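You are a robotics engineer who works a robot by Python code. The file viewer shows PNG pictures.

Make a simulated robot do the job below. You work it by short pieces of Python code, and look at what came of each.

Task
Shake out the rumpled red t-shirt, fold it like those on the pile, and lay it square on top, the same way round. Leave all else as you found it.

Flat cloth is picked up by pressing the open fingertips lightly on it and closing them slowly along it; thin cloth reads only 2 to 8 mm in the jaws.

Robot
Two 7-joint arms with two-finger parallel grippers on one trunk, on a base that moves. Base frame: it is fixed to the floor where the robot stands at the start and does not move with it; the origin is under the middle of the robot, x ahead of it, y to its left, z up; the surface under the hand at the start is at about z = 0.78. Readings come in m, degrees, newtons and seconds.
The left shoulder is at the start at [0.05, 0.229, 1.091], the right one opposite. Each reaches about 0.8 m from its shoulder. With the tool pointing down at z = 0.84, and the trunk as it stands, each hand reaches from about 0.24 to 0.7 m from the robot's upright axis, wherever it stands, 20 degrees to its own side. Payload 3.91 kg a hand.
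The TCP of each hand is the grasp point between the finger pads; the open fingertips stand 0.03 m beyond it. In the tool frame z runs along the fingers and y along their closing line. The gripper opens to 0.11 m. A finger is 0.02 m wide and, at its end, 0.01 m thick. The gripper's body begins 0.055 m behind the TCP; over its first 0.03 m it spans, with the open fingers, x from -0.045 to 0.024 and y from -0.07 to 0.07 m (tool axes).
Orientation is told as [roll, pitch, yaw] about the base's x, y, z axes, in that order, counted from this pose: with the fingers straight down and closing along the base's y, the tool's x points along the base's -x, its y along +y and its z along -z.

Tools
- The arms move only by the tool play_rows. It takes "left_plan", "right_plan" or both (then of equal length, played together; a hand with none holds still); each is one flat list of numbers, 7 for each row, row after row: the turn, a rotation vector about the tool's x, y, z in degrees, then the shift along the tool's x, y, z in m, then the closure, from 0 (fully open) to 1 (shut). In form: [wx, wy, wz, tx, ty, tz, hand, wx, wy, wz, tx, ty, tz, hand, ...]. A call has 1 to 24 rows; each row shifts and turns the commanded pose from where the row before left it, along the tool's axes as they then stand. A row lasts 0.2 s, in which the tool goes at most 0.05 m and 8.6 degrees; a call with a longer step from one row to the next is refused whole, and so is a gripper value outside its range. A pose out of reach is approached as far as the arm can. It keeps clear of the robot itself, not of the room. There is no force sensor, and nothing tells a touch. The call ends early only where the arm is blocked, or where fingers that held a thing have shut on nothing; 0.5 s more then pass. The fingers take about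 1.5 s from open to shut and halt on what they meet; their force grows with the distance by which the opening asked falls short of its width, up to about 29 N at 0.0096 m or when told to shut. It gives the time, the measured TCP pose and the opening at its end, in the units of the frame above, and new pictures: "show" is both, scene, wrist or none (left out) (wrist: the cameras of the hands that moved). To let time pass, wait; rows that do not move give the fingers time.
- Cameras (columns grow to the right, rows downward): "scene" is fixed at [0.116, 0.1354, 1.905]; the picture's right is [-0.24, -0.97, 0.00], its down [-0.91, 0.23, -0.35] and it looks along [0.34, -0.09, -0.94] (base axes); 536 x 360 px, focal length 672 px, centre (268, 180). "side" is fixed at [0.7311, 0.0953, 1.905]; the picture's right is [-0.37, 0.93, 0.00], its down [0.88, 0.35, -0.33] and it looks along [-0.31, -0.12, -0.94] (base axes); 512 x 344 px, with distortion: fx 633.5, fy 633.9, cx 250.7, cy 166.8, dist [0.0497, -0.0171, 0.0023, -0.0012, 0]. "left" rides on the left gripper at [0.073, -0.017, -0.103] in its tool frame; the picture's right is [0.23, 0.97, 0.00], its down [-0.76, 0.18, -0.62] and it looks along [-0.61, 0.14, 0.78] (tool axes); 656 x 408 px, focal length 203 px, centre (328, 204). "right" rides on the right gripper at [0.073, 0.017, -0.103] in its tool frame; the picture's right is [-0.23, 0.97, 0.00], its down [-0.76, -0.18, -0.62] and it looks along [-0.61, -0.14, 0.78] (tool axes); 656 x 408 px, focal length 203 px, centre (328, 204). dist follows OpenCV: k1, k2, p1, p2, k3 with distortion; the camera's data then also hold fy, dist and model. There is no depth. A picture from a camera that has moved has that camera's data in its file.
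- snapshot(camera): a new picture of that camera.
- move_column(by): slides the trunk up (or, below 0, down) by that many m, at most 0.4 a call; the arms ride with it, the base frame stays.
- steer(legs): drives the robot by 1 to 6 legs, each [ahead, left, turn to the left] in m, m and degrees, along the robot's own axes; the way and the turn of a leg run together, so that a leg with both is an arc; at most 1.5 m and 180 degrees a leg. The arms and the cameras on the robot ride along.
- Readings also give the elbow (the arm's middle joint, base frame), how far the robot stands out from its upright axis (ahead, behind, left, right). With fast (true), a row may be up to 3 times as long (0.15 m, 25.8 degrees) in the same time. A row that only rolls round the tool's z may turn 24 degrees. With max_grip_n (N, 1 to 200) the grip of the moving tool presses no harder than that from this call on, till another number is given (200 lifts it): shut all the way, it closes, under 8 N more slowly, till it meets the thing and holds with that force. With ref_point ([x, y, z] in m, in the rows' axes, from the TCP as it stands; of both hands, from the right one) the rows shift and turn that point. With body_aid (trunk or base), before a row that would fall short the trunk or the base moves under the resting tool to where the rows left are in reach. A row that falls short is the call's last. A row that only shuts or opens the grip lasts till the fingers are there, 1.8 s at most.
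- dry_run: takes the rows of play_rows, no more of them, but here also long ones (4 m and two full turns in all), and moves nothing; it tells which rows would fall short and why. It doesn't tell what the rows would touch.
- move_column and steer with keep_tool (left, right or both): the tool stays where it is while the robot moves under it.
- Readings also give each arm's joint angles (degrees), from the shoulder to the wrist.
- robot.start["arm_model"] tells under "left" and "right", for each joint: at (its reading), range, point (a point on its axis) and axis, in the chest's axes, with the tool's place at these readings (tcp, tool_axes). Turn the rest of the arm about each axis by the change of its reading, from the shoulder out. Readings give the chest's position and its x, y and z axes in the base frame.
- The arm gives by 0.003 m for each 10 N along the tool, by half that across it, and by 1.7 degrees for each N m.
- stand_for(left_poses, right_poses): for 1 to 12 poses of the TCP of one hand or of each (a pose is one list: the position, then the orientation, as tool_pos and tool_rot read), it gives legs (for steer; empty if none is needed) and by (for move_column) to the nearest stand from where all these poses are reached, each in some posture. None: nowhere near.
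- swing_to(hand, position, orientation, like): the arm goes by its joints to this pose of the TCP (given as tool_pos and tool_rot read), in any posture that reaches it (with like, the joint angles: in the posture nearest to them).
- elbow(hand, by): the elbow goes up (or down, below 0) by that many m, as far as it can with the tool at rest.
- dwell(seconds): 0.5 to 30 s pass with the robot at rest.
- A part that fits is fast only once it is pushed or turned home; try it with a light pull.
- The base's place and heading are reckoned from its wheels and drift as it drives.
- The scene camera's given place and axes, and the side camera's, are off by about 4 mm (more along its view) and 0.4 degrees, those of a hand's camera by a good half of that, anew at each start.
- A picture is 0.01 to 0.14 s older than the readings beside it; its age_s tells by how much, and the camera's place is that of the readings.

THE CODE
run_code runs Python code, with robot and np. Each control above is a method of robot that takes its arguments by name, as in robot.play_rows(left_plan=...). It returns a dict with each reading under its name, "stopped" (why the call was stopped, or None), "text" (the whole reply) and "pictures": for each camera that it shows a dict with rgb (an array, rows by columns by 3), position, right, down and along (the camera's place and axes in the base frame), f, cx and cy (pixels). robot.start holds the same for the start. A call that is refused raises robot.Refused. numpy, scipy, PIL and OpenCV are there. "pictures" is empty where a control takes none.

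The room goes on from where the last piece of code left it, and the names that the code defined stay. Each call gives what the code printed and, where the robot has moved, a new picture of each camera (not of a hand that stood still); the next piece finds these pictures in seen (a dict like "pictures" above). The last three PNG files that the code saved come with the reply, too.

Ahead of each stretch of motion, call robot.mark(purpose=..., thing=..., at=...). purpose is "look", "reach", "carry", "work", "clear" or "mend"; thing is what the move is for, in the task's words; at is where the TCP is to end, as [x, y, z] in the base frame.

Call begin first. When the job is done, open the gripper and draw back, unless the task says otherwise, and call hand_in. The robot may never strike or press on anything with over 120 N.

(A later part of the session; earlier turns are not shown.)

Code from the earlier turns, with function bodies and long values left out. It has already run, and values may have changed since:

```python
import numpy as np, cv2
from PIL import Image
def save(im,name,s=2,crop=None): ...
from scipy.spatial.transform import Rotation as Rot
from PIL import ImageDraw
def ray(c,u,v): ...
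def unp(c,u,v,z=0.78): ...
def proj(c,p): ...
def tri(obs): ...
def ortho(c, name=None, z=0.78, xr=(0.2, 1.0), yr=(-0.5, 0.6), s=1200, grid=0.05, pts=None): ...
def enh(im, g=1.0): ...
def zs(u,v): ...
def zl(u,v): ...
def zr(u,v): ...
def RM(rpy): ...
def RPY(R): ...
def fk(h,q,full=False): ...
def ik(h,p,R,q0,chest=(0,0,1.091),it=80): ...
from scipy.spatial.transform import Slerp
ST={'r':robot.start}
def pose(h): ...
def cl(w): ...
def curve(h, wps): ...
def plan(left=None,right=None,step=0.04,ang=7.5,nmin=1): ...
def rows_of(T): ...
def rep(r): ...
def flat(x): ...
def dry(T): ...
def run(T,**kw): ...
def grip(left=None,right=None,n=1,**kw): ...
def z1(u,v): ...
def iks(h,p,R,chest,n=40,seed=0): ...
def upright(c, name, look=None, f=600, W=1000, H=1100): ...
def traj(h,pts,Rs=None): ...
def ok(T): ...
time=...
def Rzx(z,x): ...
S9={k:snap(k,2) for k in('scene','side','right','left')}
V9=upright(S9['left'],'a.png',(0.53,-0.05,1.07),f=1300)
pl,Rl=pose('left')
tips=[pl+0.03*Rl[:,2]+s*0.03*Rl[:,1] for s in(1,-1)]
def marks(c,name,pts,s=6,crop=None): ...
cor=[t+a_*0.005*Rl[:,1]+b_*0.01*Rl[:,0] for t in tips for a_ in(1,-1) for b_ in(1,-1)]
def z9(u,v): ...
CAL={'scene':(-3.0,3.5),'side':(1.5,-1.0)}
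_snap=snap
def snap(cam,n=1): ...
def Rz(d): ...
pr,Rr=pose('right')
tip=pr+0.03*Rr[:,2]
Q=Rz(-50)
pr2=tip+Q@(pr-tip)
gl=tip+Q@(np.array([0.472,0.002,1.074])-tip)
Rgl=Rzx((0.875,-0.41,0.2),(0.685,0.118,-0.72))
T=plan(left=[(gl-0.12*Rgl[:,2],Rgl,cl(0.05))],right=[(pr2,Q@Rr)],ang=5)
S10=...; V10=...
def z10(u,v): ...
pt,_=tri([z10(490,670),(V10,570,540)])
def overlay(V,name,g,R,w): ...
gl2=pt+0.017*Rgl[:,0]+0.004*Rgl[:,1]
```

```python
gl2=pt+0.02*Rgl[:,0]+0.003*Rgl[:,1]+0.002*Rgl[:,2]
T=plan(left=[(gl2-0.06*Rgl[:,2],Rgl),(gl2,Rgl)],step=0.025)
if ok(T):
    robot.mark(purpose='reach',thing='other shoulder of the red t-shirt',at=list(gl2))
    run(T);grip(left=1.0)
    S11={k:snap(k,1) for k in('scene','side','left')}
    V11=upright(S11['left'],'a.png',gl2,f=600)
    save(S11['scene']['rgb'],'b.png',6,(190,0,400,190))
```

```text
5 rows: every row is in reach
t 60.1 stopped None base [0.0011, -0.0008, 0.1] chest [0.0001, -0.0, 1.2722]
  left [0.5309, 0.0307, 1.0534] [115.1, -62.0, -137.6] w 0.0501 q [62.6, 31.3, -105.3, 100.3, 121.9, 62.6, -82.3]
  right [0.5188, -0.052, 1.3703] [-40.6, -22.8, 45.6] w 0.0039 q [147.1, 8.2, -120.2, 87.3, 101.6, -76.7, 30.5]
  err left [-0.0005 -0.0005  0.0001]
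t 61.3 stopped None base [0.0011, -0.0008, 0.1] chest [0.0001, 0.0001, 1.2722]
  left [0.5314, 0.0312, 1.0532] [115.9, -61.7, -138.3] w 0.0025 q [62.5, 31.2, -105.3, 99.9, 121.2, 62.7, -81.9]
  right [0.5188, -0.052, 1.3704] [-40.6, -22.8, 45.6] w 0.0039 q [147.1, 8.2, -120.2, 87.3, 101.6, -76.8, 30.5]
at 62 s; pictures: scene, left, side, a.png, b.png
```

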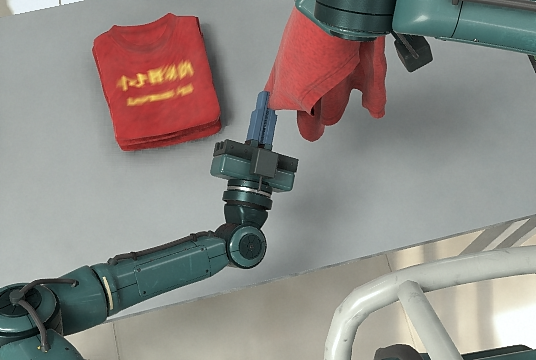

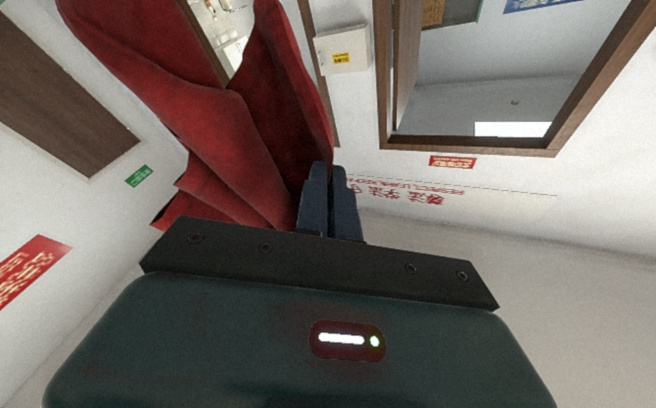

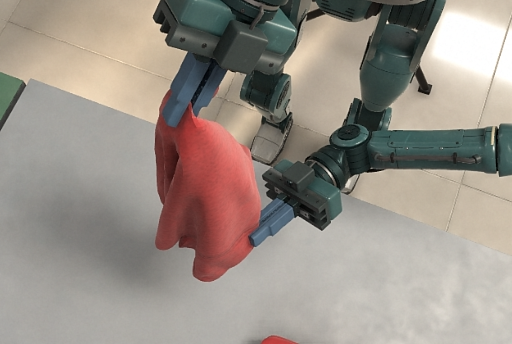

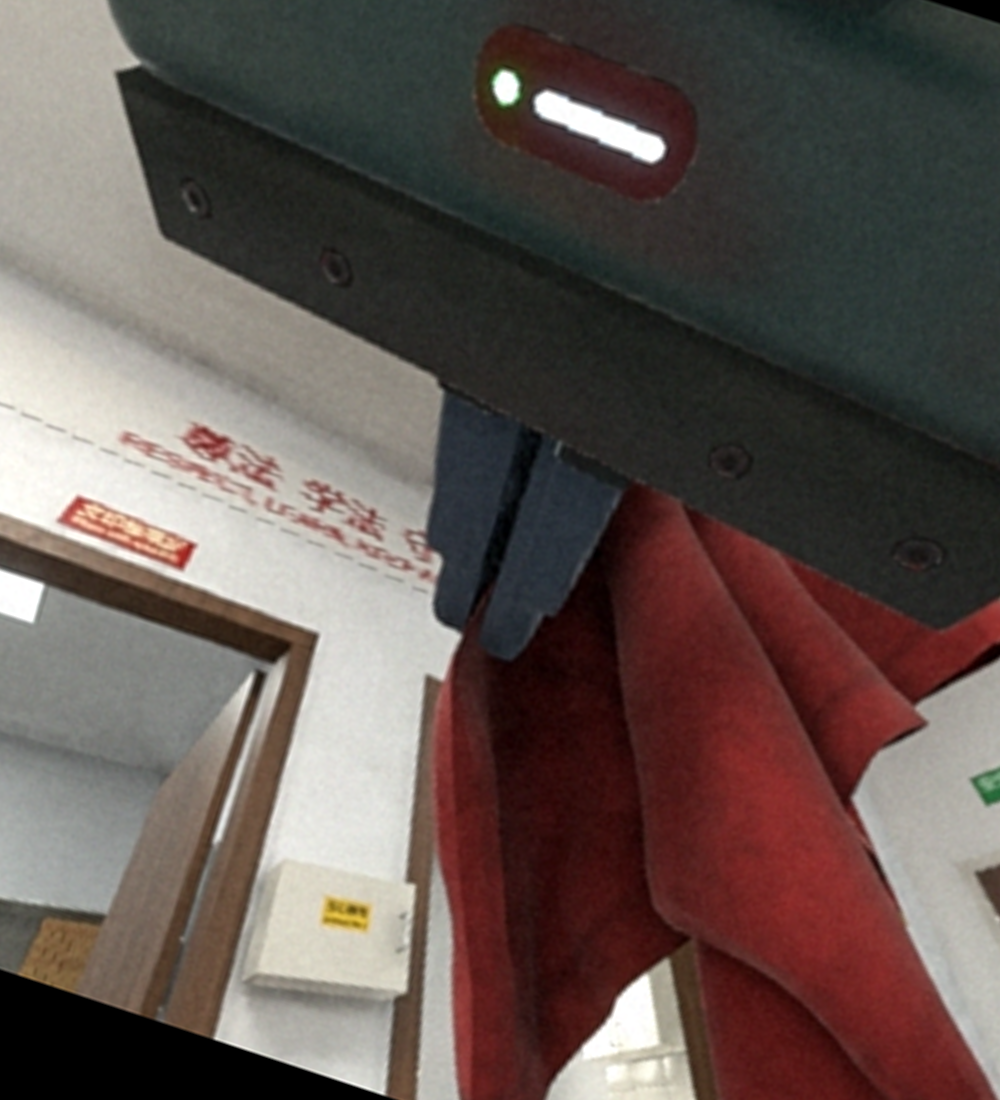

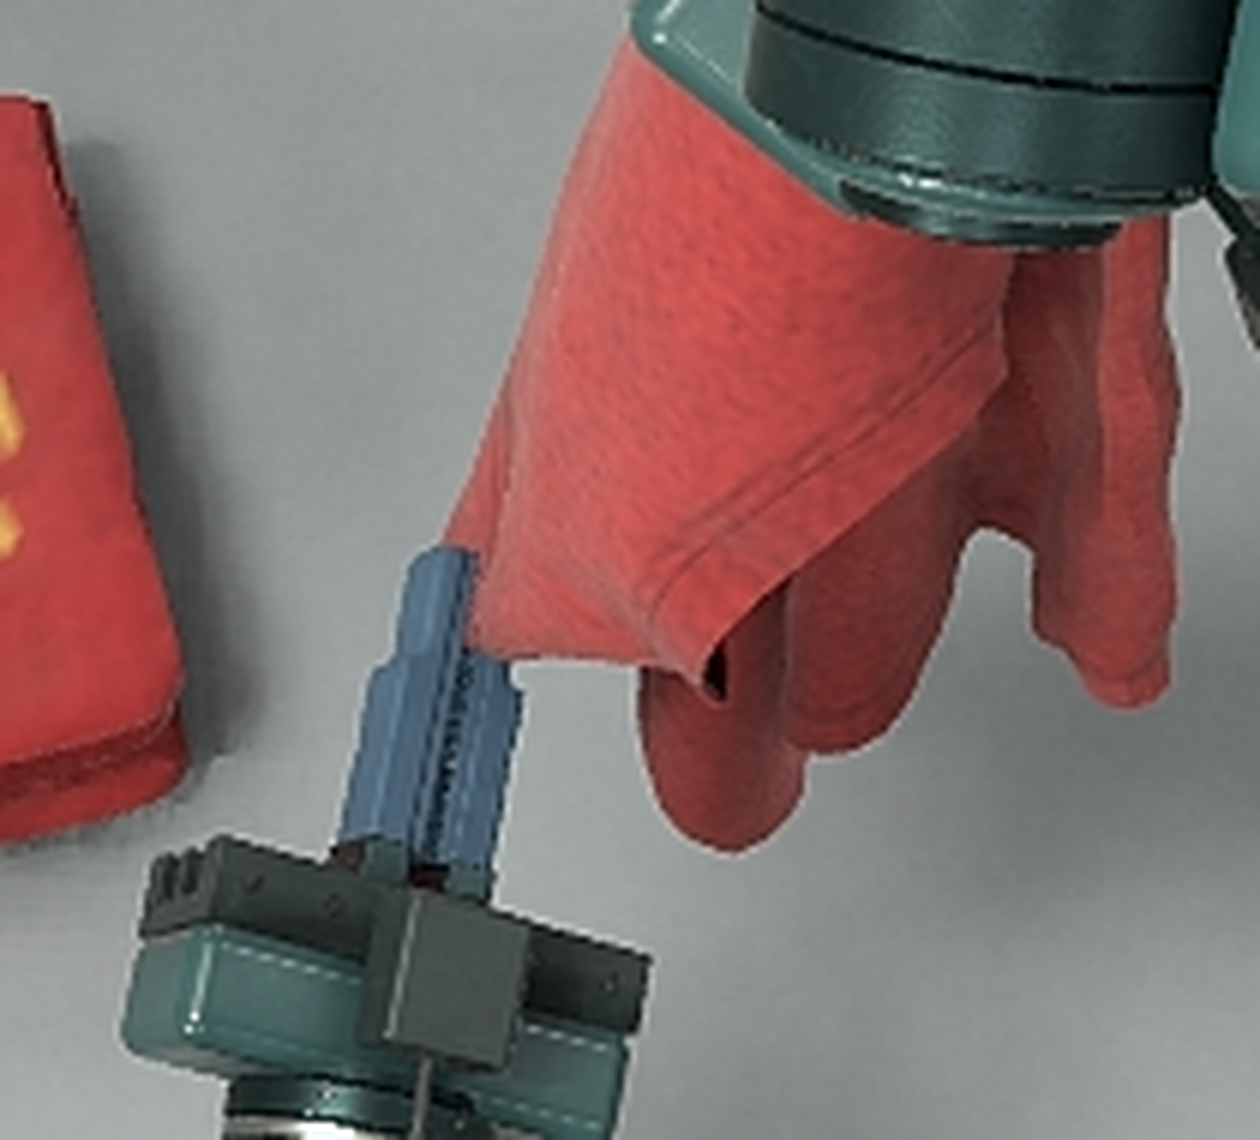

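```python
RL=Rzx((0.75,-0.1,-0.65),(0,1,0));RR=Rzx((0.72,0.3,-0.63),(0,-1,0))
def simik(T,show=True):
    ch=np.array(ST['r']['chest position']);out={}
    for h,(p,R,g) in T.items():
        q=ST['r'][h+'_joint angles'];L=[]
        for i in range(len(p)):
            q,e=ik(h,p[i],R[i],q,ch);L.append((q.round(0),round(e,3)))
        out[h]=L
        if show:
            for x in L[::2]+[L[-1]]:print(h,x)
    return out
T=plan(left=[((0.54,0.10,1.17),Rzx((0.85,-0.45,-0.25),(0.3,0.7,-0.6))),((0.55,0.12,1.33),RL)],right=[((0.535,-0.12,1.37),Rzx((0.72,0.05,-0.69),(-0.3,-1,-0.3))),((0.55,-0.205,1.33),RR)],ang=6)
print(np.linalg.norm((T['left'][0]+0.02*T['left'][1][:,:,2])-(T['right'][0]+0.02*T['right'][1][:,:,2]),axis=1).round(3))
simik(T);ok(T)
```

```text
[0.31  0.303 0.297 0.293 0.289 0.286 0.285 0.284 0.283 0.284 0.288 0.294
 0.304 0.317]
left (array([  62.,   31., -105.,  100.,  121.,   63.,  -82.]), 0.0)
left (array([  71.,   40., -107.,  110.,  135.,   55.,  -95.]), 0.0)
left (array([  84.,   46., -110.,  117.,  153.,   48., -111.]), 0.0)
left (array([ 124.,   33., -144.,  121.,  161.,   47.,  -93.]), 0.023)
left (array([ 146.,   22., -144.,  126.,  161.,   38.,  -89.]), 0.166)
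left (array([ 165.,    7., -144.,  126.,  161.,   20.,  -69.]), 0.228)
left (array([ 155.,   22., -144.,  109.,   88.,  -30.,   -6.]), 0.01)
left (array([ 156.,   21., -142.,  103.,  102.,  -37.,  -21.]), 0.0)
right (array([ 147.,    8., -120.,   87.,  102.,  -77.,   31.]), 0.0)
right (array([ 147.,   15., -120.,   92.,   99.,  -72.,   22.]), 0.0)
right (array([ 147.,   22., -120.,   96.,   96.,  -67.,   12.]), 0.0)
right (array([ 146.,   29., -119.,   98.,   96.,  -63.,    0.]), 0.0)
right (array([ 144.,   35., -119.,  101.,   95.,  -59.,  -11.]), 0.0)
right (array([ 143.,   42., -120.,  103.,   93.,  -54.,  -22.]), 0.0)
right (array([ 140.,   49., -120.,  104.,   94.,  -50.,  -36.]), 0.0)
right (array([ 139.,   52., -120.,  104.,   95.,  -48.,  -44.]), 0.0)
13 rows: left hand would fall short: row 7, 8, 9, 10, 11, 12, 13 (row 7: joint 3, 5 at its end (1 is at the shoulder); short by 0.019 m and 5.0 degrees; another posture of the arm reaches the last pose; with body_aid the robot looks for a place from which the rows are in reach)
at 62 s; pictures: scene, side
```

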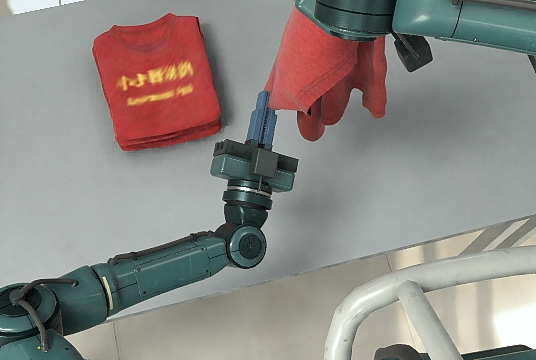

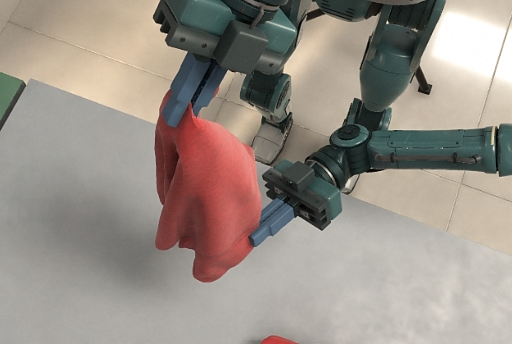

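```python
ch=np.array(ST['r']['chest position'])
qa=np.array(ST['r']['left_joint angles'])
qb,e=ik('left',(0.56,0.13,1.33),RL,[120,45,-100,100,95,-50,-45],ch);print(qb.round(0),e)
pl,Rl=pose('left');P0,Rr0=fk('left',qa);off=pl-(P0+ch);print(off)
wl=[]
for s in np.linspace(0,1,9)[1:]:
    P_,R_=fk('left',qa+(qb-qa)*s);wl.append((P_+ch+off*(1-s),R_));print((P_+ch).round(3),R_[:,2].round(2))
pr,Rr=pose('right');sl=Slerp([0,1],Rot.from_matrix([Rr,RR]))
wr=[]
for i,s in enumerate(np.linspace(0,1,9)[1:]):
    wr.append((pr+(np.array([0.56,-0.20,1.33])-pr)*s,sl(s).as_matrix()))
T=plan(left=wl,right=wr,ang=6)
print(np.linalg.norm((T['left'][0]+0.02*T['left'][1][:,:,2])-(T['right'][0]+0.02*T['right'][1][:,:,2]),axis=1).round(3))
simik(T);ok(T)
```

```text
[ 130.   37. -107.  101.   80.  -64.  -23.] 8.983001126854634e-05
[-5.58780097e-04  1.97869781e-05 -2.93067699e-04]
[ 0.538 -0.007  1.1  ] [ 0.74 -0.64  0.21]
[ 0.535 -0.033  1.136] [ 0.58 -0.81  0.12]
[ 0.531 -0.044  1.16 ] [ 0.46 -0.89 -0.04]
[ 0.532 -0.038  1.179] [ 0.4  -0.88 -0.25]
[ 0.539 -0.015  1.199] [ 0.42 -0.79 -0.45]
[0.55  0.022 1.229] [ 0.51 -0.62 -0.6 ]
[0.56  0.072 1.272] [ 0.64 -0.38 -0.67]
[0.56 0.13 1.33] [ 0.75 -0.1  -0.65]
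[0.31  0.287 0.266 0.247 0.229 0.214 0.202 0.192 0.185 0.18  0.177 0.178
 0.182 0.188 0.199 0.212 0.229 0.249 0.271 0.295 0.322]
left (array([  62.,   31., -105.,  100.,  121.,   63.,  -82.]), 0.0)
left (array([  69.,   32., -106.,  100.,  118.,   51.,  -77.]), 0.0)
left (array([  77.,   32., -107.,  101.,  115.,   39.,  -71.]), 0.0)
left (array([  84.,   33., -107.,  101.,  111.,   25.,  -66.]), 0.0)
left (array([  91.,   33., -107.,  101.,  108.,   11.,  -61.]), 0.0)
left (array([ 102.,   33., -112.,  101.,  112.,    0.,  -60.]), 0.0)
left (array([ 116.,   31., -122.,  101.,  115.,   -7.,  -57.]), 0.0)
left (array([ 130.,   27., -132.,  101.,  116.,  -12.,  -49.]), 0.0)
left (array([ 142.,   22., -140.,  101.,  115.,  -17.,  -42.]), 0.0)
left (array([ 150.,   20., -144.,  102.,  109.,  -24.,  -31.]), 0.0)
left (array([ 155.,   21., -144.,  101.,  104.,  -35.,  -24.]), 0.0)
left (array([ 155.,   21., -144.,  101.,  104.,  -35.,  -24.]), 0.0)
right (array([ 147.,    8., -120.,   87.,  102.,  -77.,   31.]), 0.0)
right (array([ 147.,   12., -121.,   91.,   99.,  -73.,   27.]), 0.0)
right (array([ 147.,   17., -121.,   95.,   96.,  -69.,   22.]), 0.0)
right (array([ 147.,   21., -122.,   99.,   93.,  -66.,   17.]), 0.0)
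right (array([ 146.,   26., -123.,  101.,   91.,  -62.,   11.]), 0.0)
right (array([ 146.,   31., -123.,  103.,   89.,  -58.,    3.]), 0.0)
right (array([ 145.,   36., -124.,  104.,   88.,  -54.,   -5.]), 0.0)
right (array([ 144.,   40., -124.,  105.,   89.,  -51.,  -14.]), 0.0)
right (array([ 143.,   44., -123.,  104.,   91.,  -49.,  -24.]), 0.0)
right (array([ 141.,   47., -123.,  104.,   94.,  -47.,  -34.]), 0.0)
right (array([ 139.,   50., -122.,  102.,   97.,  -46.,  -44.]), 0.0)
right (array([ 139.,   50., -122.,  102.,   97.,  -46.,  -44.]), 0.0)
20 rows: every row is in reach
at 62 s; pictures: scene, side
```

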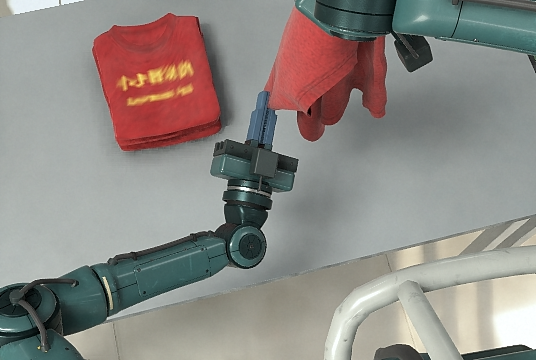

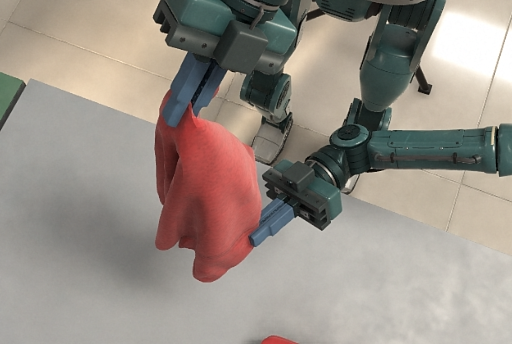

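```python
wl2=[];wr2=[]
for (p_,R_),s in zip(wl,np.linspace(0,1,9)[1:]):
    p_=p_.copy();p_[1]=0.031+0.099*s**2;p_[0]=0.531+0.029*s;p_[2]=1.053+0.277*s;wl2.append((p_,R_))
    wr2.append((pr+(np.array([0.56,-0.20,1.33])-pr)*(1-(1-s)**2),sl(s).as_matrix()))
T=plan(left=wl2,right=wr2,ang=6)
print(np.linalg.norm((T['left'][0]+0.02*T['left'][1][:,:,2])-(T['right'][0]+0.02*T['right'][1][:,:,2]),axis=1).round(3))
if ok(T):
    robot.mark(purpose='work',thing='red t-shirt: spread it by both shoulders',at=[0.56,0.13,1.33])
    run(T);time.sleep(1.5)
    S12={k:snap(k,1) for k in('scene','side','left','right')}
    save(S12['scene']['rgb'],'a.png',2.4);save(S12['side']['rgb'],'b.png',2.4)
```

```text
[0.31  0.297 0.285 0.274 0.265 0.257 0.251 0.246 0.244 0.245 0.246 0.25
 0.255 0.262 0.269 0.277 0.285 0.294 0.303 0.312 0.322]
20 rows: every row is in reach
t 66.5 stopped None base [0.0011, -0.0008, 0.1] chest [0.0, -0.0, 1.2716]
  left [0.5614, 0.1292, 1.3301] [48.9, -3.7, -94.2] w 0.0022 q [156.5, 18.3, -146.4, 100.7, -72.6, 33.5, 153.8]
  right [0.5597, -0.2004, 1.3301] [-50.2, -11.2, 103.1] w 0.0039 q [137.4, 50.3, -119.0, 102.2, 95.5, -47.5, -43.8]
  err left [ 0.0014 -0.0008  0.0001]
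  err right [-0.0003 -0.0004  0.0001]
at 68 s; pictures: scene, right, left, side, a.png, b.png
```

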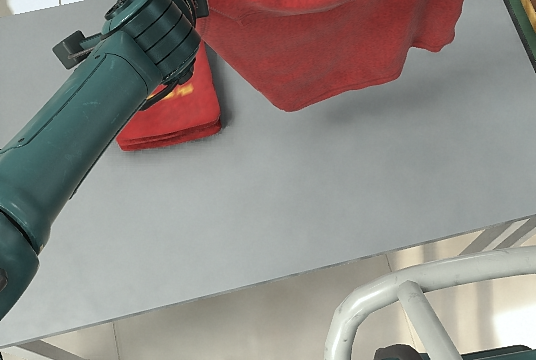

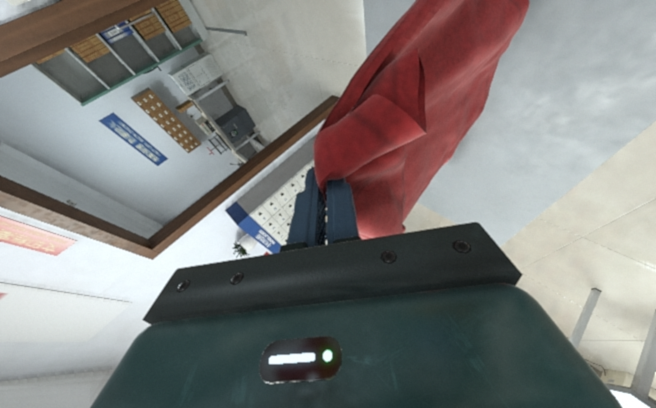

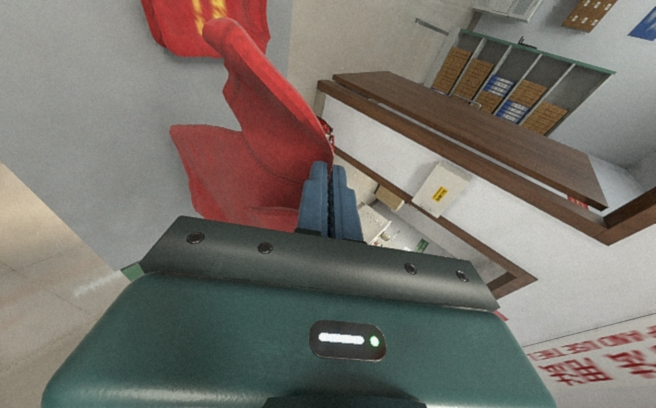

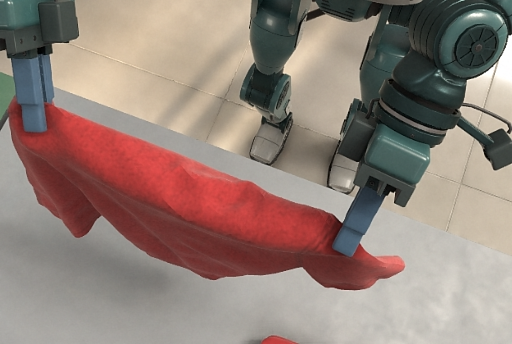

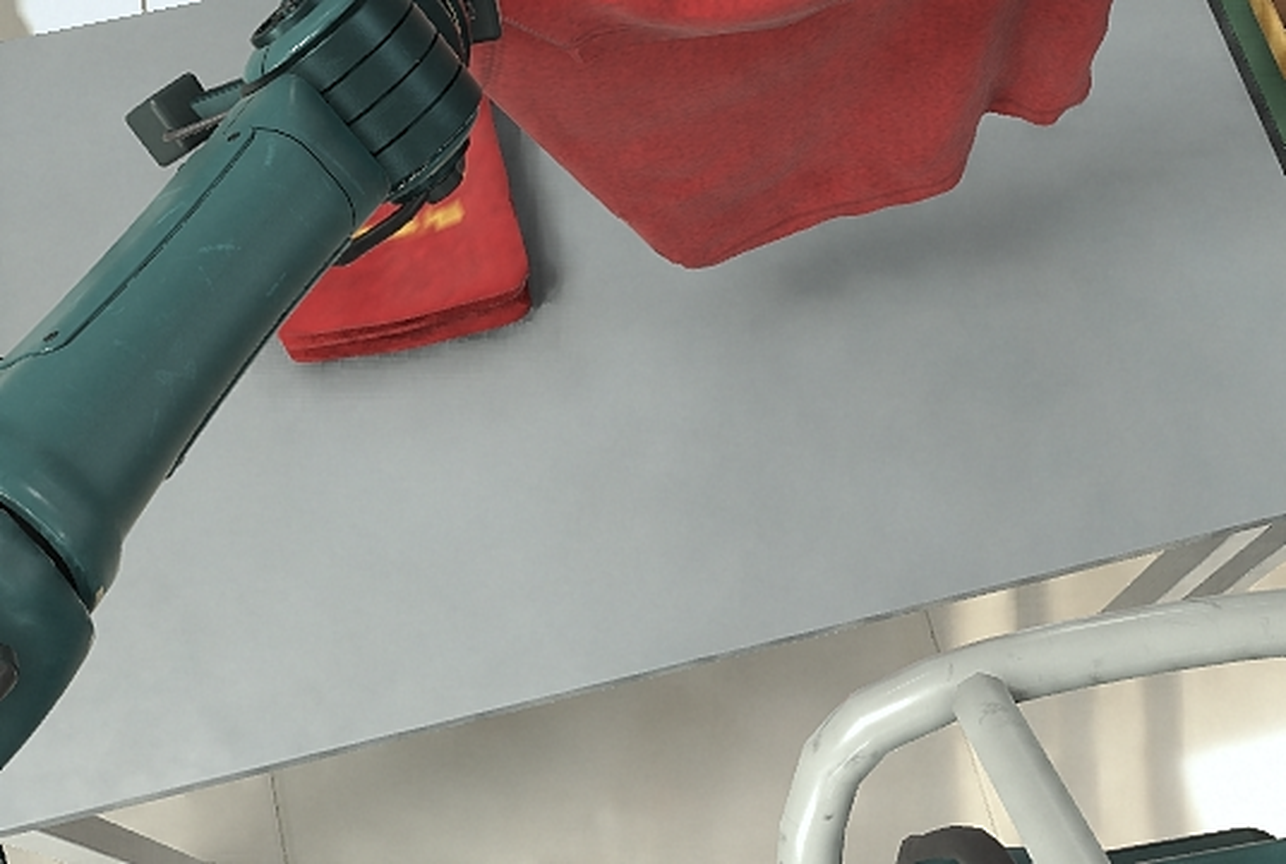

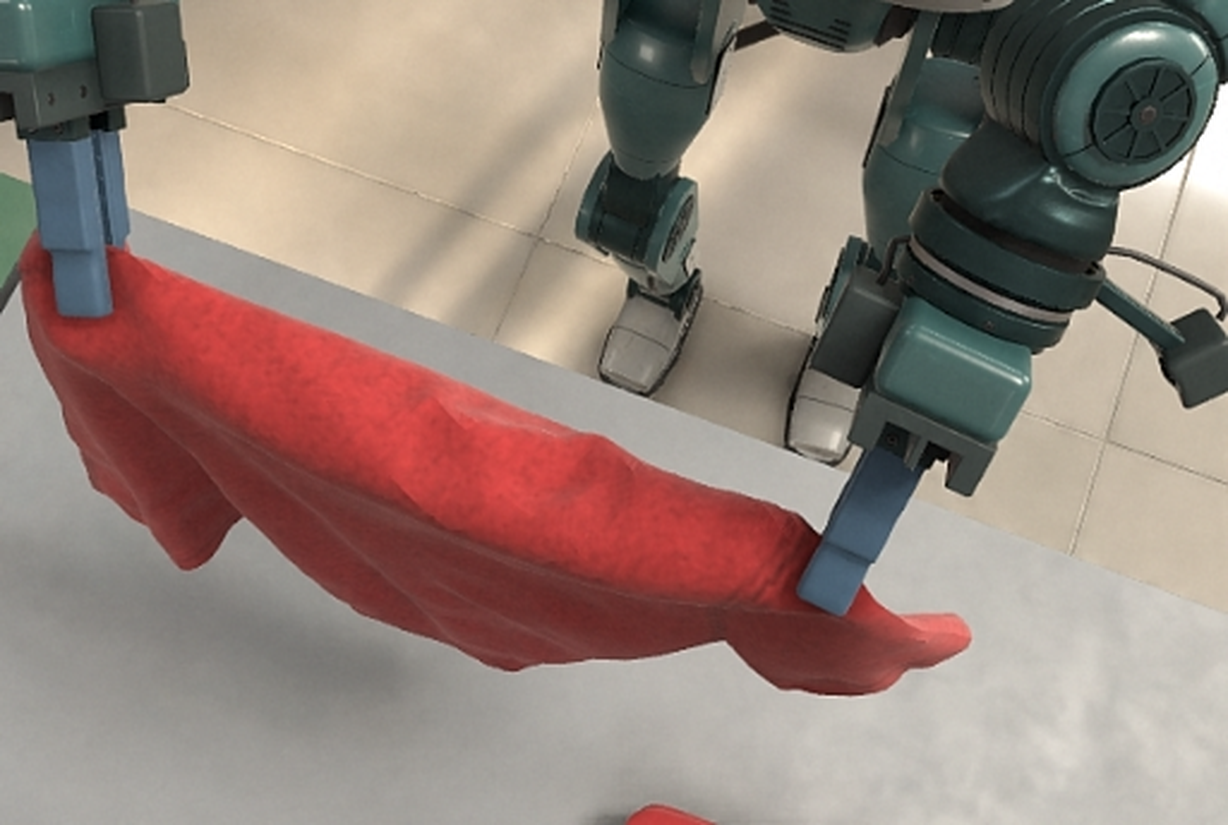

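```python
S12={k:snap(k,2) for k in('scene','side','left','right')}
V12=upright(S12['right'],'a.png',(0.57,-0.05,1.15),f=700)
V12l=upright(S12['left'],'b.png',(0.57,0.0,1.15),f=700)
save(S12['scene']['rgb'],'c.png',4.5,(185,0,475,125))
print([unp(S12['scene'],u,v,z).round(3) for u,v in[(290,110),(398,78),(437,52)] for z in(0.9,0.95,1.0)])
print([unp(S12['scene'],300,0,z).round(3) for z in(1.1,1.15,1.2,1.25)])
```

```text
[array([ 0.599, -0.029,  0.9  ]), array([ 0.575, -0.021,  0.95 ]), array([ 0.551, -0.013,  1.   ]), array([ 0.613, -0.222,  0.9  ]), array([ 0.589, -0.205,  0.95 ]), array([ 0.564, -0.187,  1.   ]), array([ 0.646, -0.303,  0.9  ]), array([ 0.619, -0.282,  0.95 ]), array([ 0.593, -0.26 ,  1.   ])]
[array([ 0.669, -0.055,  1.1  ]), array([ 0.635, -0.043,  1.15 ]), array([ 0.6  , -0.031,  1.2  ]), array([ 0.566, -0.019,  1.25 ])]
at 68 s; pictures: a.png, b.png, c.png
```

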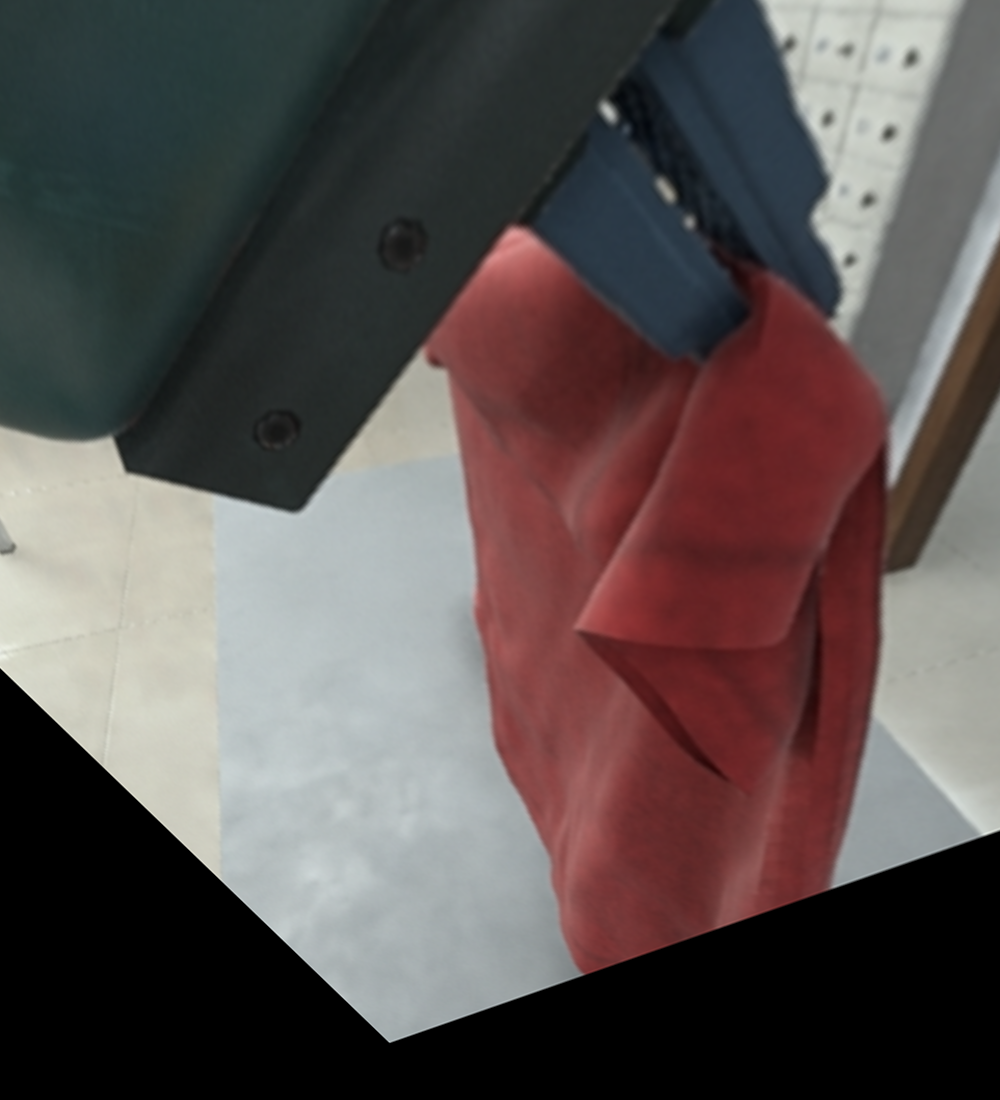

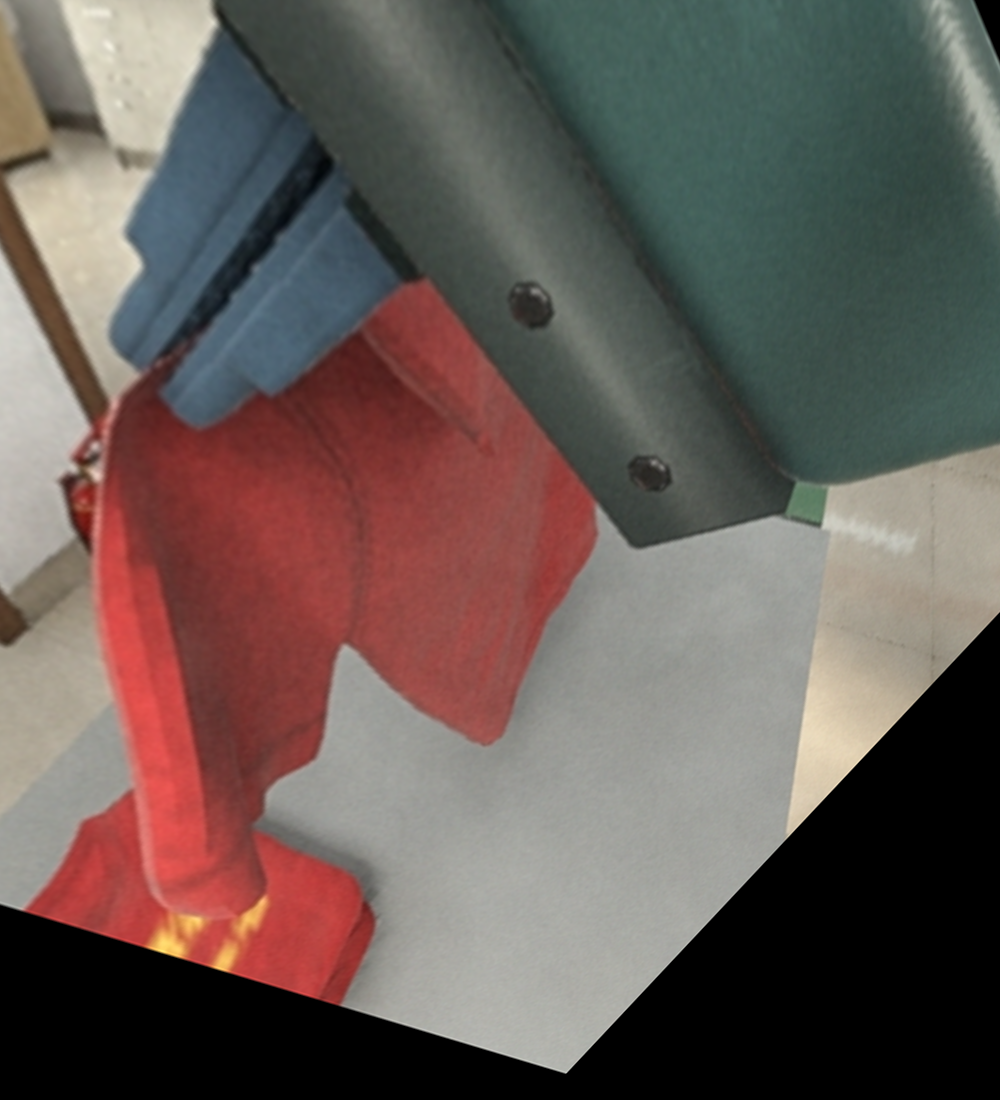

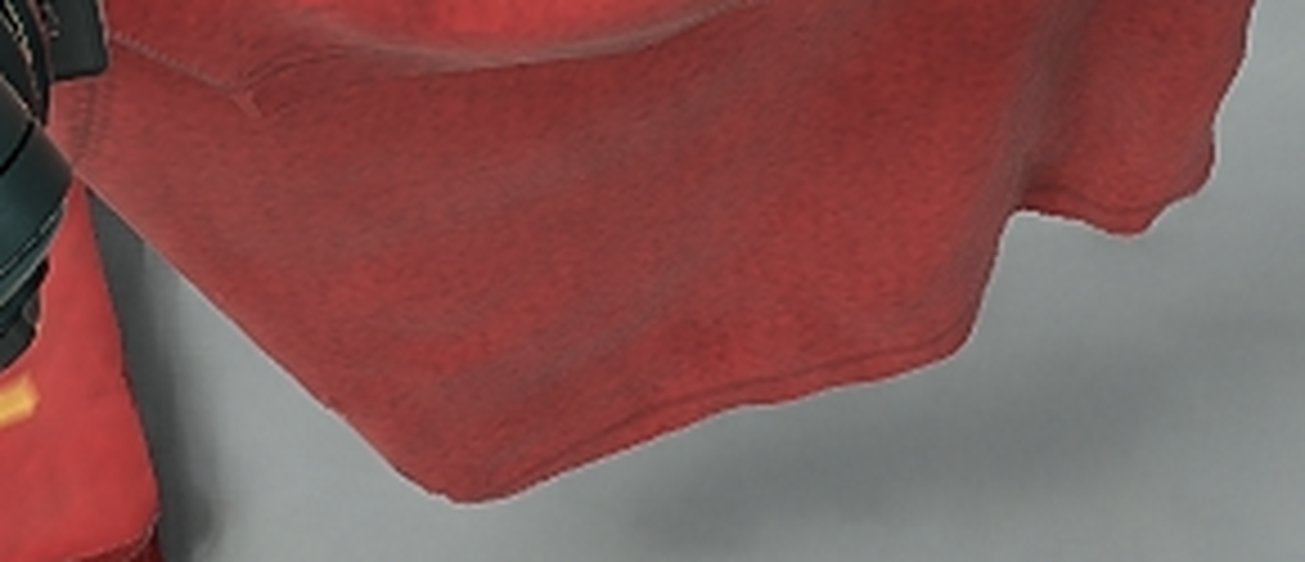

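```python
s,d=S12['scene'],S12['side']
def z12(u,v):return (s,185+u/4.5-.5,v/4.5-.5)
for n,o in dict(hemL=[z12(470,500),(V12l,488,743)],hemL2=[z12(470,500),(d,215,278)],pitL=[z12(75,175),(V12l,347,645)],hpsL=[z12(255,110),(V12l,490,450)],
  hemM=[z12(960,350),(V12l,597,535)],hemM2=[z12(960,350),(V12,585,975)],hemR=[z12(1140,232),(d,80,236)],hemR2=[z12(1210,180),(d,80,236)],hemR3=[z12(1210,180),(d,38,203)],cuffL=[(V12l,200,915),(d,402,265)],pitL2=[(V12l,347,645),(d,302,267)]).items():
    p,e=tri(o);print(n,p.round(3),e)
for k in('scene','side','left','right'):
    a=S12[k]['rgb'].astype(int);m=(a[...,0]>130)&(a[...,1]>0.62*a[...,0])&(a[...,2]<0.6*a[...,1]);print(k,m.sum(),np.argwhere(m)[::40][:12].tolist())
save(d['rgb'],'a.png',3,(0,60,430,310))
```

```text
hemL [ 0.589 -0.024  0.921] [0.0007, 0.0007]
hemL2 [ 0.6   -0.024  0.897] [0.0038, 0.0038]
pitL [0.583 0.1   1.191] [0.0007, 0.0007]
hpsL [0.55  0.055 1.251] [0.0, 0.0]
hemM [ 0.567 -0.188  0.995] [0.0003, 0.0003]
hemM2 [ 0.568 -0.189  0.994] [0.0002, 0.0002]
hemR [ 0.62  -0.256  0.95 ] [0.025, 0.025]
hemR2 [ 0.619 -0.26   0.98 ] [0.0384, 0.0384]
hemR3 [ 0.608 -0.292  1.   ] [0.0004, 0.0004]
cuffL [0.555 0.195 1.227] [0.0039, 0.0039]
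pitL2 [0.588 0.098 1.185] [0.0028, 0.0028]
scene 182 [[0, 522], [8, 527], [17, 532], [88, 183], [91, 187]]
side 0 []
left 392 [[0, 193], [2, 195], [4, 196], [6, 199], [9, 199], [14, 219], [22, 197], [30, 199], [192, 437], [196, 435]]
right 0 []
at 68 s; pictures: a.png
```

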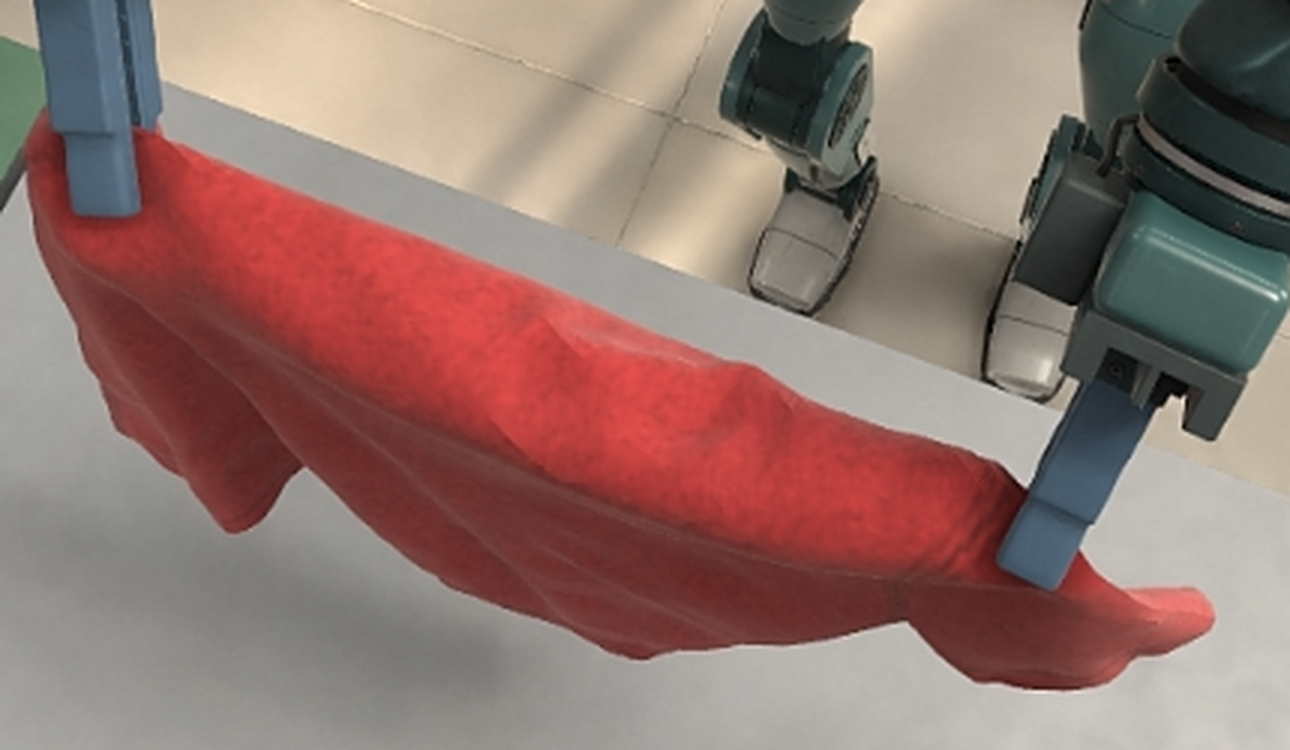

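```python
pl,Rl=pose('left');pr,Rr=pose('right')
Rr3=Rzx((0.6,0.65,-0.45),(0,-0.6,-0.8))
T=plan(left=[((0.545,0.08,1.36),Rl),((0.53,0.035,1.375),Rl)],right=[((0.54,-0.17,1.2),Slerp([0,1],Rot.from_matrix([Rr,Rr3]))(0.5).as_matrix()),((0.52,-0.05,1.10),Rr3)],ang=6)
print(np.linalg.norm((T['left'][0]+0.02*T['left'][1][:,:,2])-(T['right'][0]+0.02*T['right'][1][:,:,2]),axis=1).round(3))
simik(T)
if ok(T):
    robot.mark(purpose='mend',thing='red t-shirt: let down the wrongly held sleeve to regrip the shoulder',at=[0.52,-0.05,1.10])
    run(T)
```

```text
[0.322 0.308 0.297 0.289 0.286 0.28  0.276 0.276 0.28 ]
left (array([ 155.,   20., -144.,  101.,  -75.,   36.,  155.]), 0.0)
left (array([ 156.,   17., -141.,   99.,  -72.,   39.,  155.]), 0.0)
left (array([ 157.,   15., -138.,   97.,  -70.,   41.,  156.]), 0.0)
left (array([ 157.,   12., -136.,   96.,  -68.,   43.,  157.]), 0.0)
left (array([ 157.,    9., -134.,   94.,  -67.,   44.,  158.]), 0.0)
left (array([ 157.,    9., -134.,   94.,  -67.,   44.,  158.]), 0.0)
right (array([ 137.,   50., -119.,  102.,   95.,  -47.,  -44.]), 0.0)
right (array([ 131.,   55., -122.,  109.,   89.,  -37.,  -32.]), 0.0)
right (array([ 123.,   56., -125.,  113.,   79.,  -25.,  -16.]), 0.0)
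right (array([ 107.,   53., -117.,  115.,   52.,  -21.,   14.]), 0.0)
right (array([  86.,   46., -101.,  113.,   32.,  -25.,   33.]), 0.0)
right (array([  86.,   46., -101.,  113.,   32.,  -25.,   33.]), 0.0)
8 rows: every row is in reach
t 69.6 stopped None base [0.0011, -0.0008, 0.1] chest [0.0001, 0.0002, 1.2722]
  left [0.5296, 0.0352, 1.3746] [48.9, -3.7, -94.4] w 0.0022 q [149.3, 16.0, -122.9, 94.7, -78.9, 54.3, 162.1]
  right [0.519, -0.0492, 1.1008] [-38.7, -54.3, 92.0] w 0.0039 q [84.9, 46.2, -100.0, 113.3, 33.3, -25.3, 30.7]
  err left [-0.0004  0.0002 -0.0004]
  err right [-0.001   0.0008  0.0008]
at 70 s; pictures: scene, right, left, side
```

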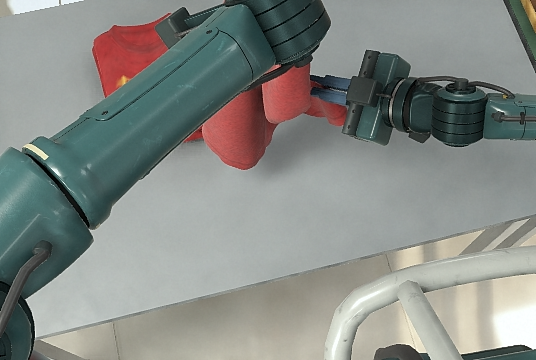

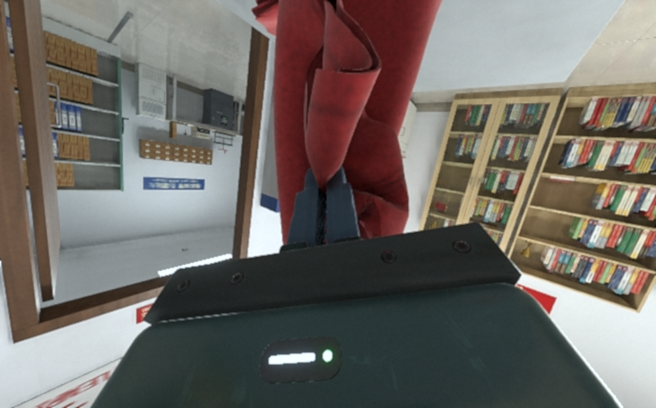

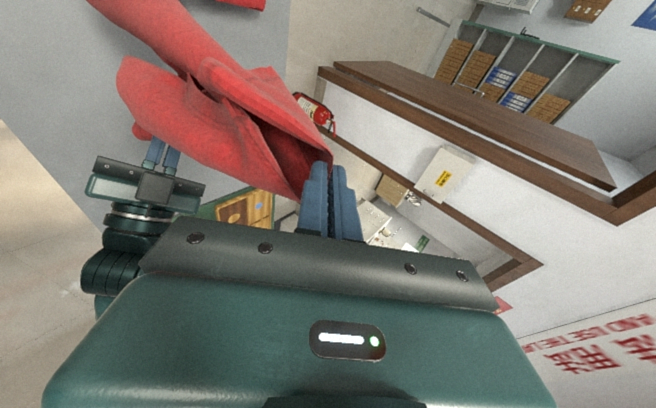

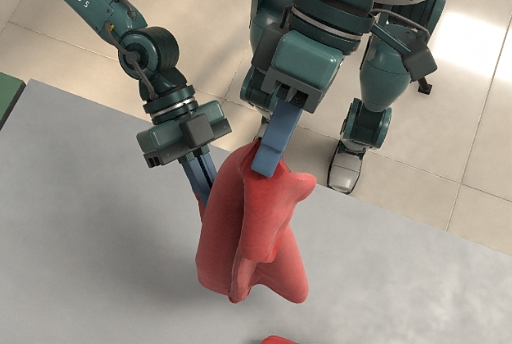

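```python
pr,Rr=pose('right')
robot.mark(purpose='clear',thing='sleeve of the red t-shirt',at=[0.46,-0.14,1.13])
grip(right=cl(0.04))
T=plan(right=[(pr-0.06*Rr[:,2],Rr,cl(0.045)),((0.455,-0.135,1.135),RM((0,-60,58)),cl(0.05))],step=0.035)
if ok(T):
    run(T);time.sleep(2.5)
    S13={k:snap(k,1) for k in('scene','side','left','right')}
    V13=upright(S13['right'],'a.png',(0.53,0.02,1.08),f=800)
    save(S13['left']['rgb'],'b.png',4,(80,0,380,240));save(S13['side']['rgb'],'c.png',5,(160,110,360,330))
```

```text
t 70.6 stopped None base [0.0011, -0.0008, 0.1] chest [0.0001, 0.0001, 1.2722]
  left [0.5296, 0.0354, 1.3743] [48.9, -3.7, -94.4] w 0.0022 q [149.3, 16.0, -122.9, 94.7, -79.0, 54.2, 162.0]
  right [0.519, -0.0497, 1.1005] [-38.9, -54.7, 92.2] w 0.0398 q [84.4, 46.5, -99.7, 113.3, 32.8, -24.9, 30.9]
5 rows: every row is in reach
t 72.3 stopped None base [0.0011, -0.0008, 0.1] chest [0.0001, 0.0003, 1.2722]
  left [0.5294, 0.0353, 1.3743] [48.9, -3.7, -94.4] w 0.0022 q [149.3, 16.0, -122.9, 94.7, -79.0, 54.2, 162.1]
  right [0.4553, -0.1345, 1.135] [-0.1, -60.0, 57.9] w 0.051 q [107.0, 65.8, -118.3, 123.7, 93.3, -15.7, -5.2]
  err right [0.0003 0.0005 0.    ]
at 75 s; pictures: scene, right, side, a.png, b.png, c.png
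```

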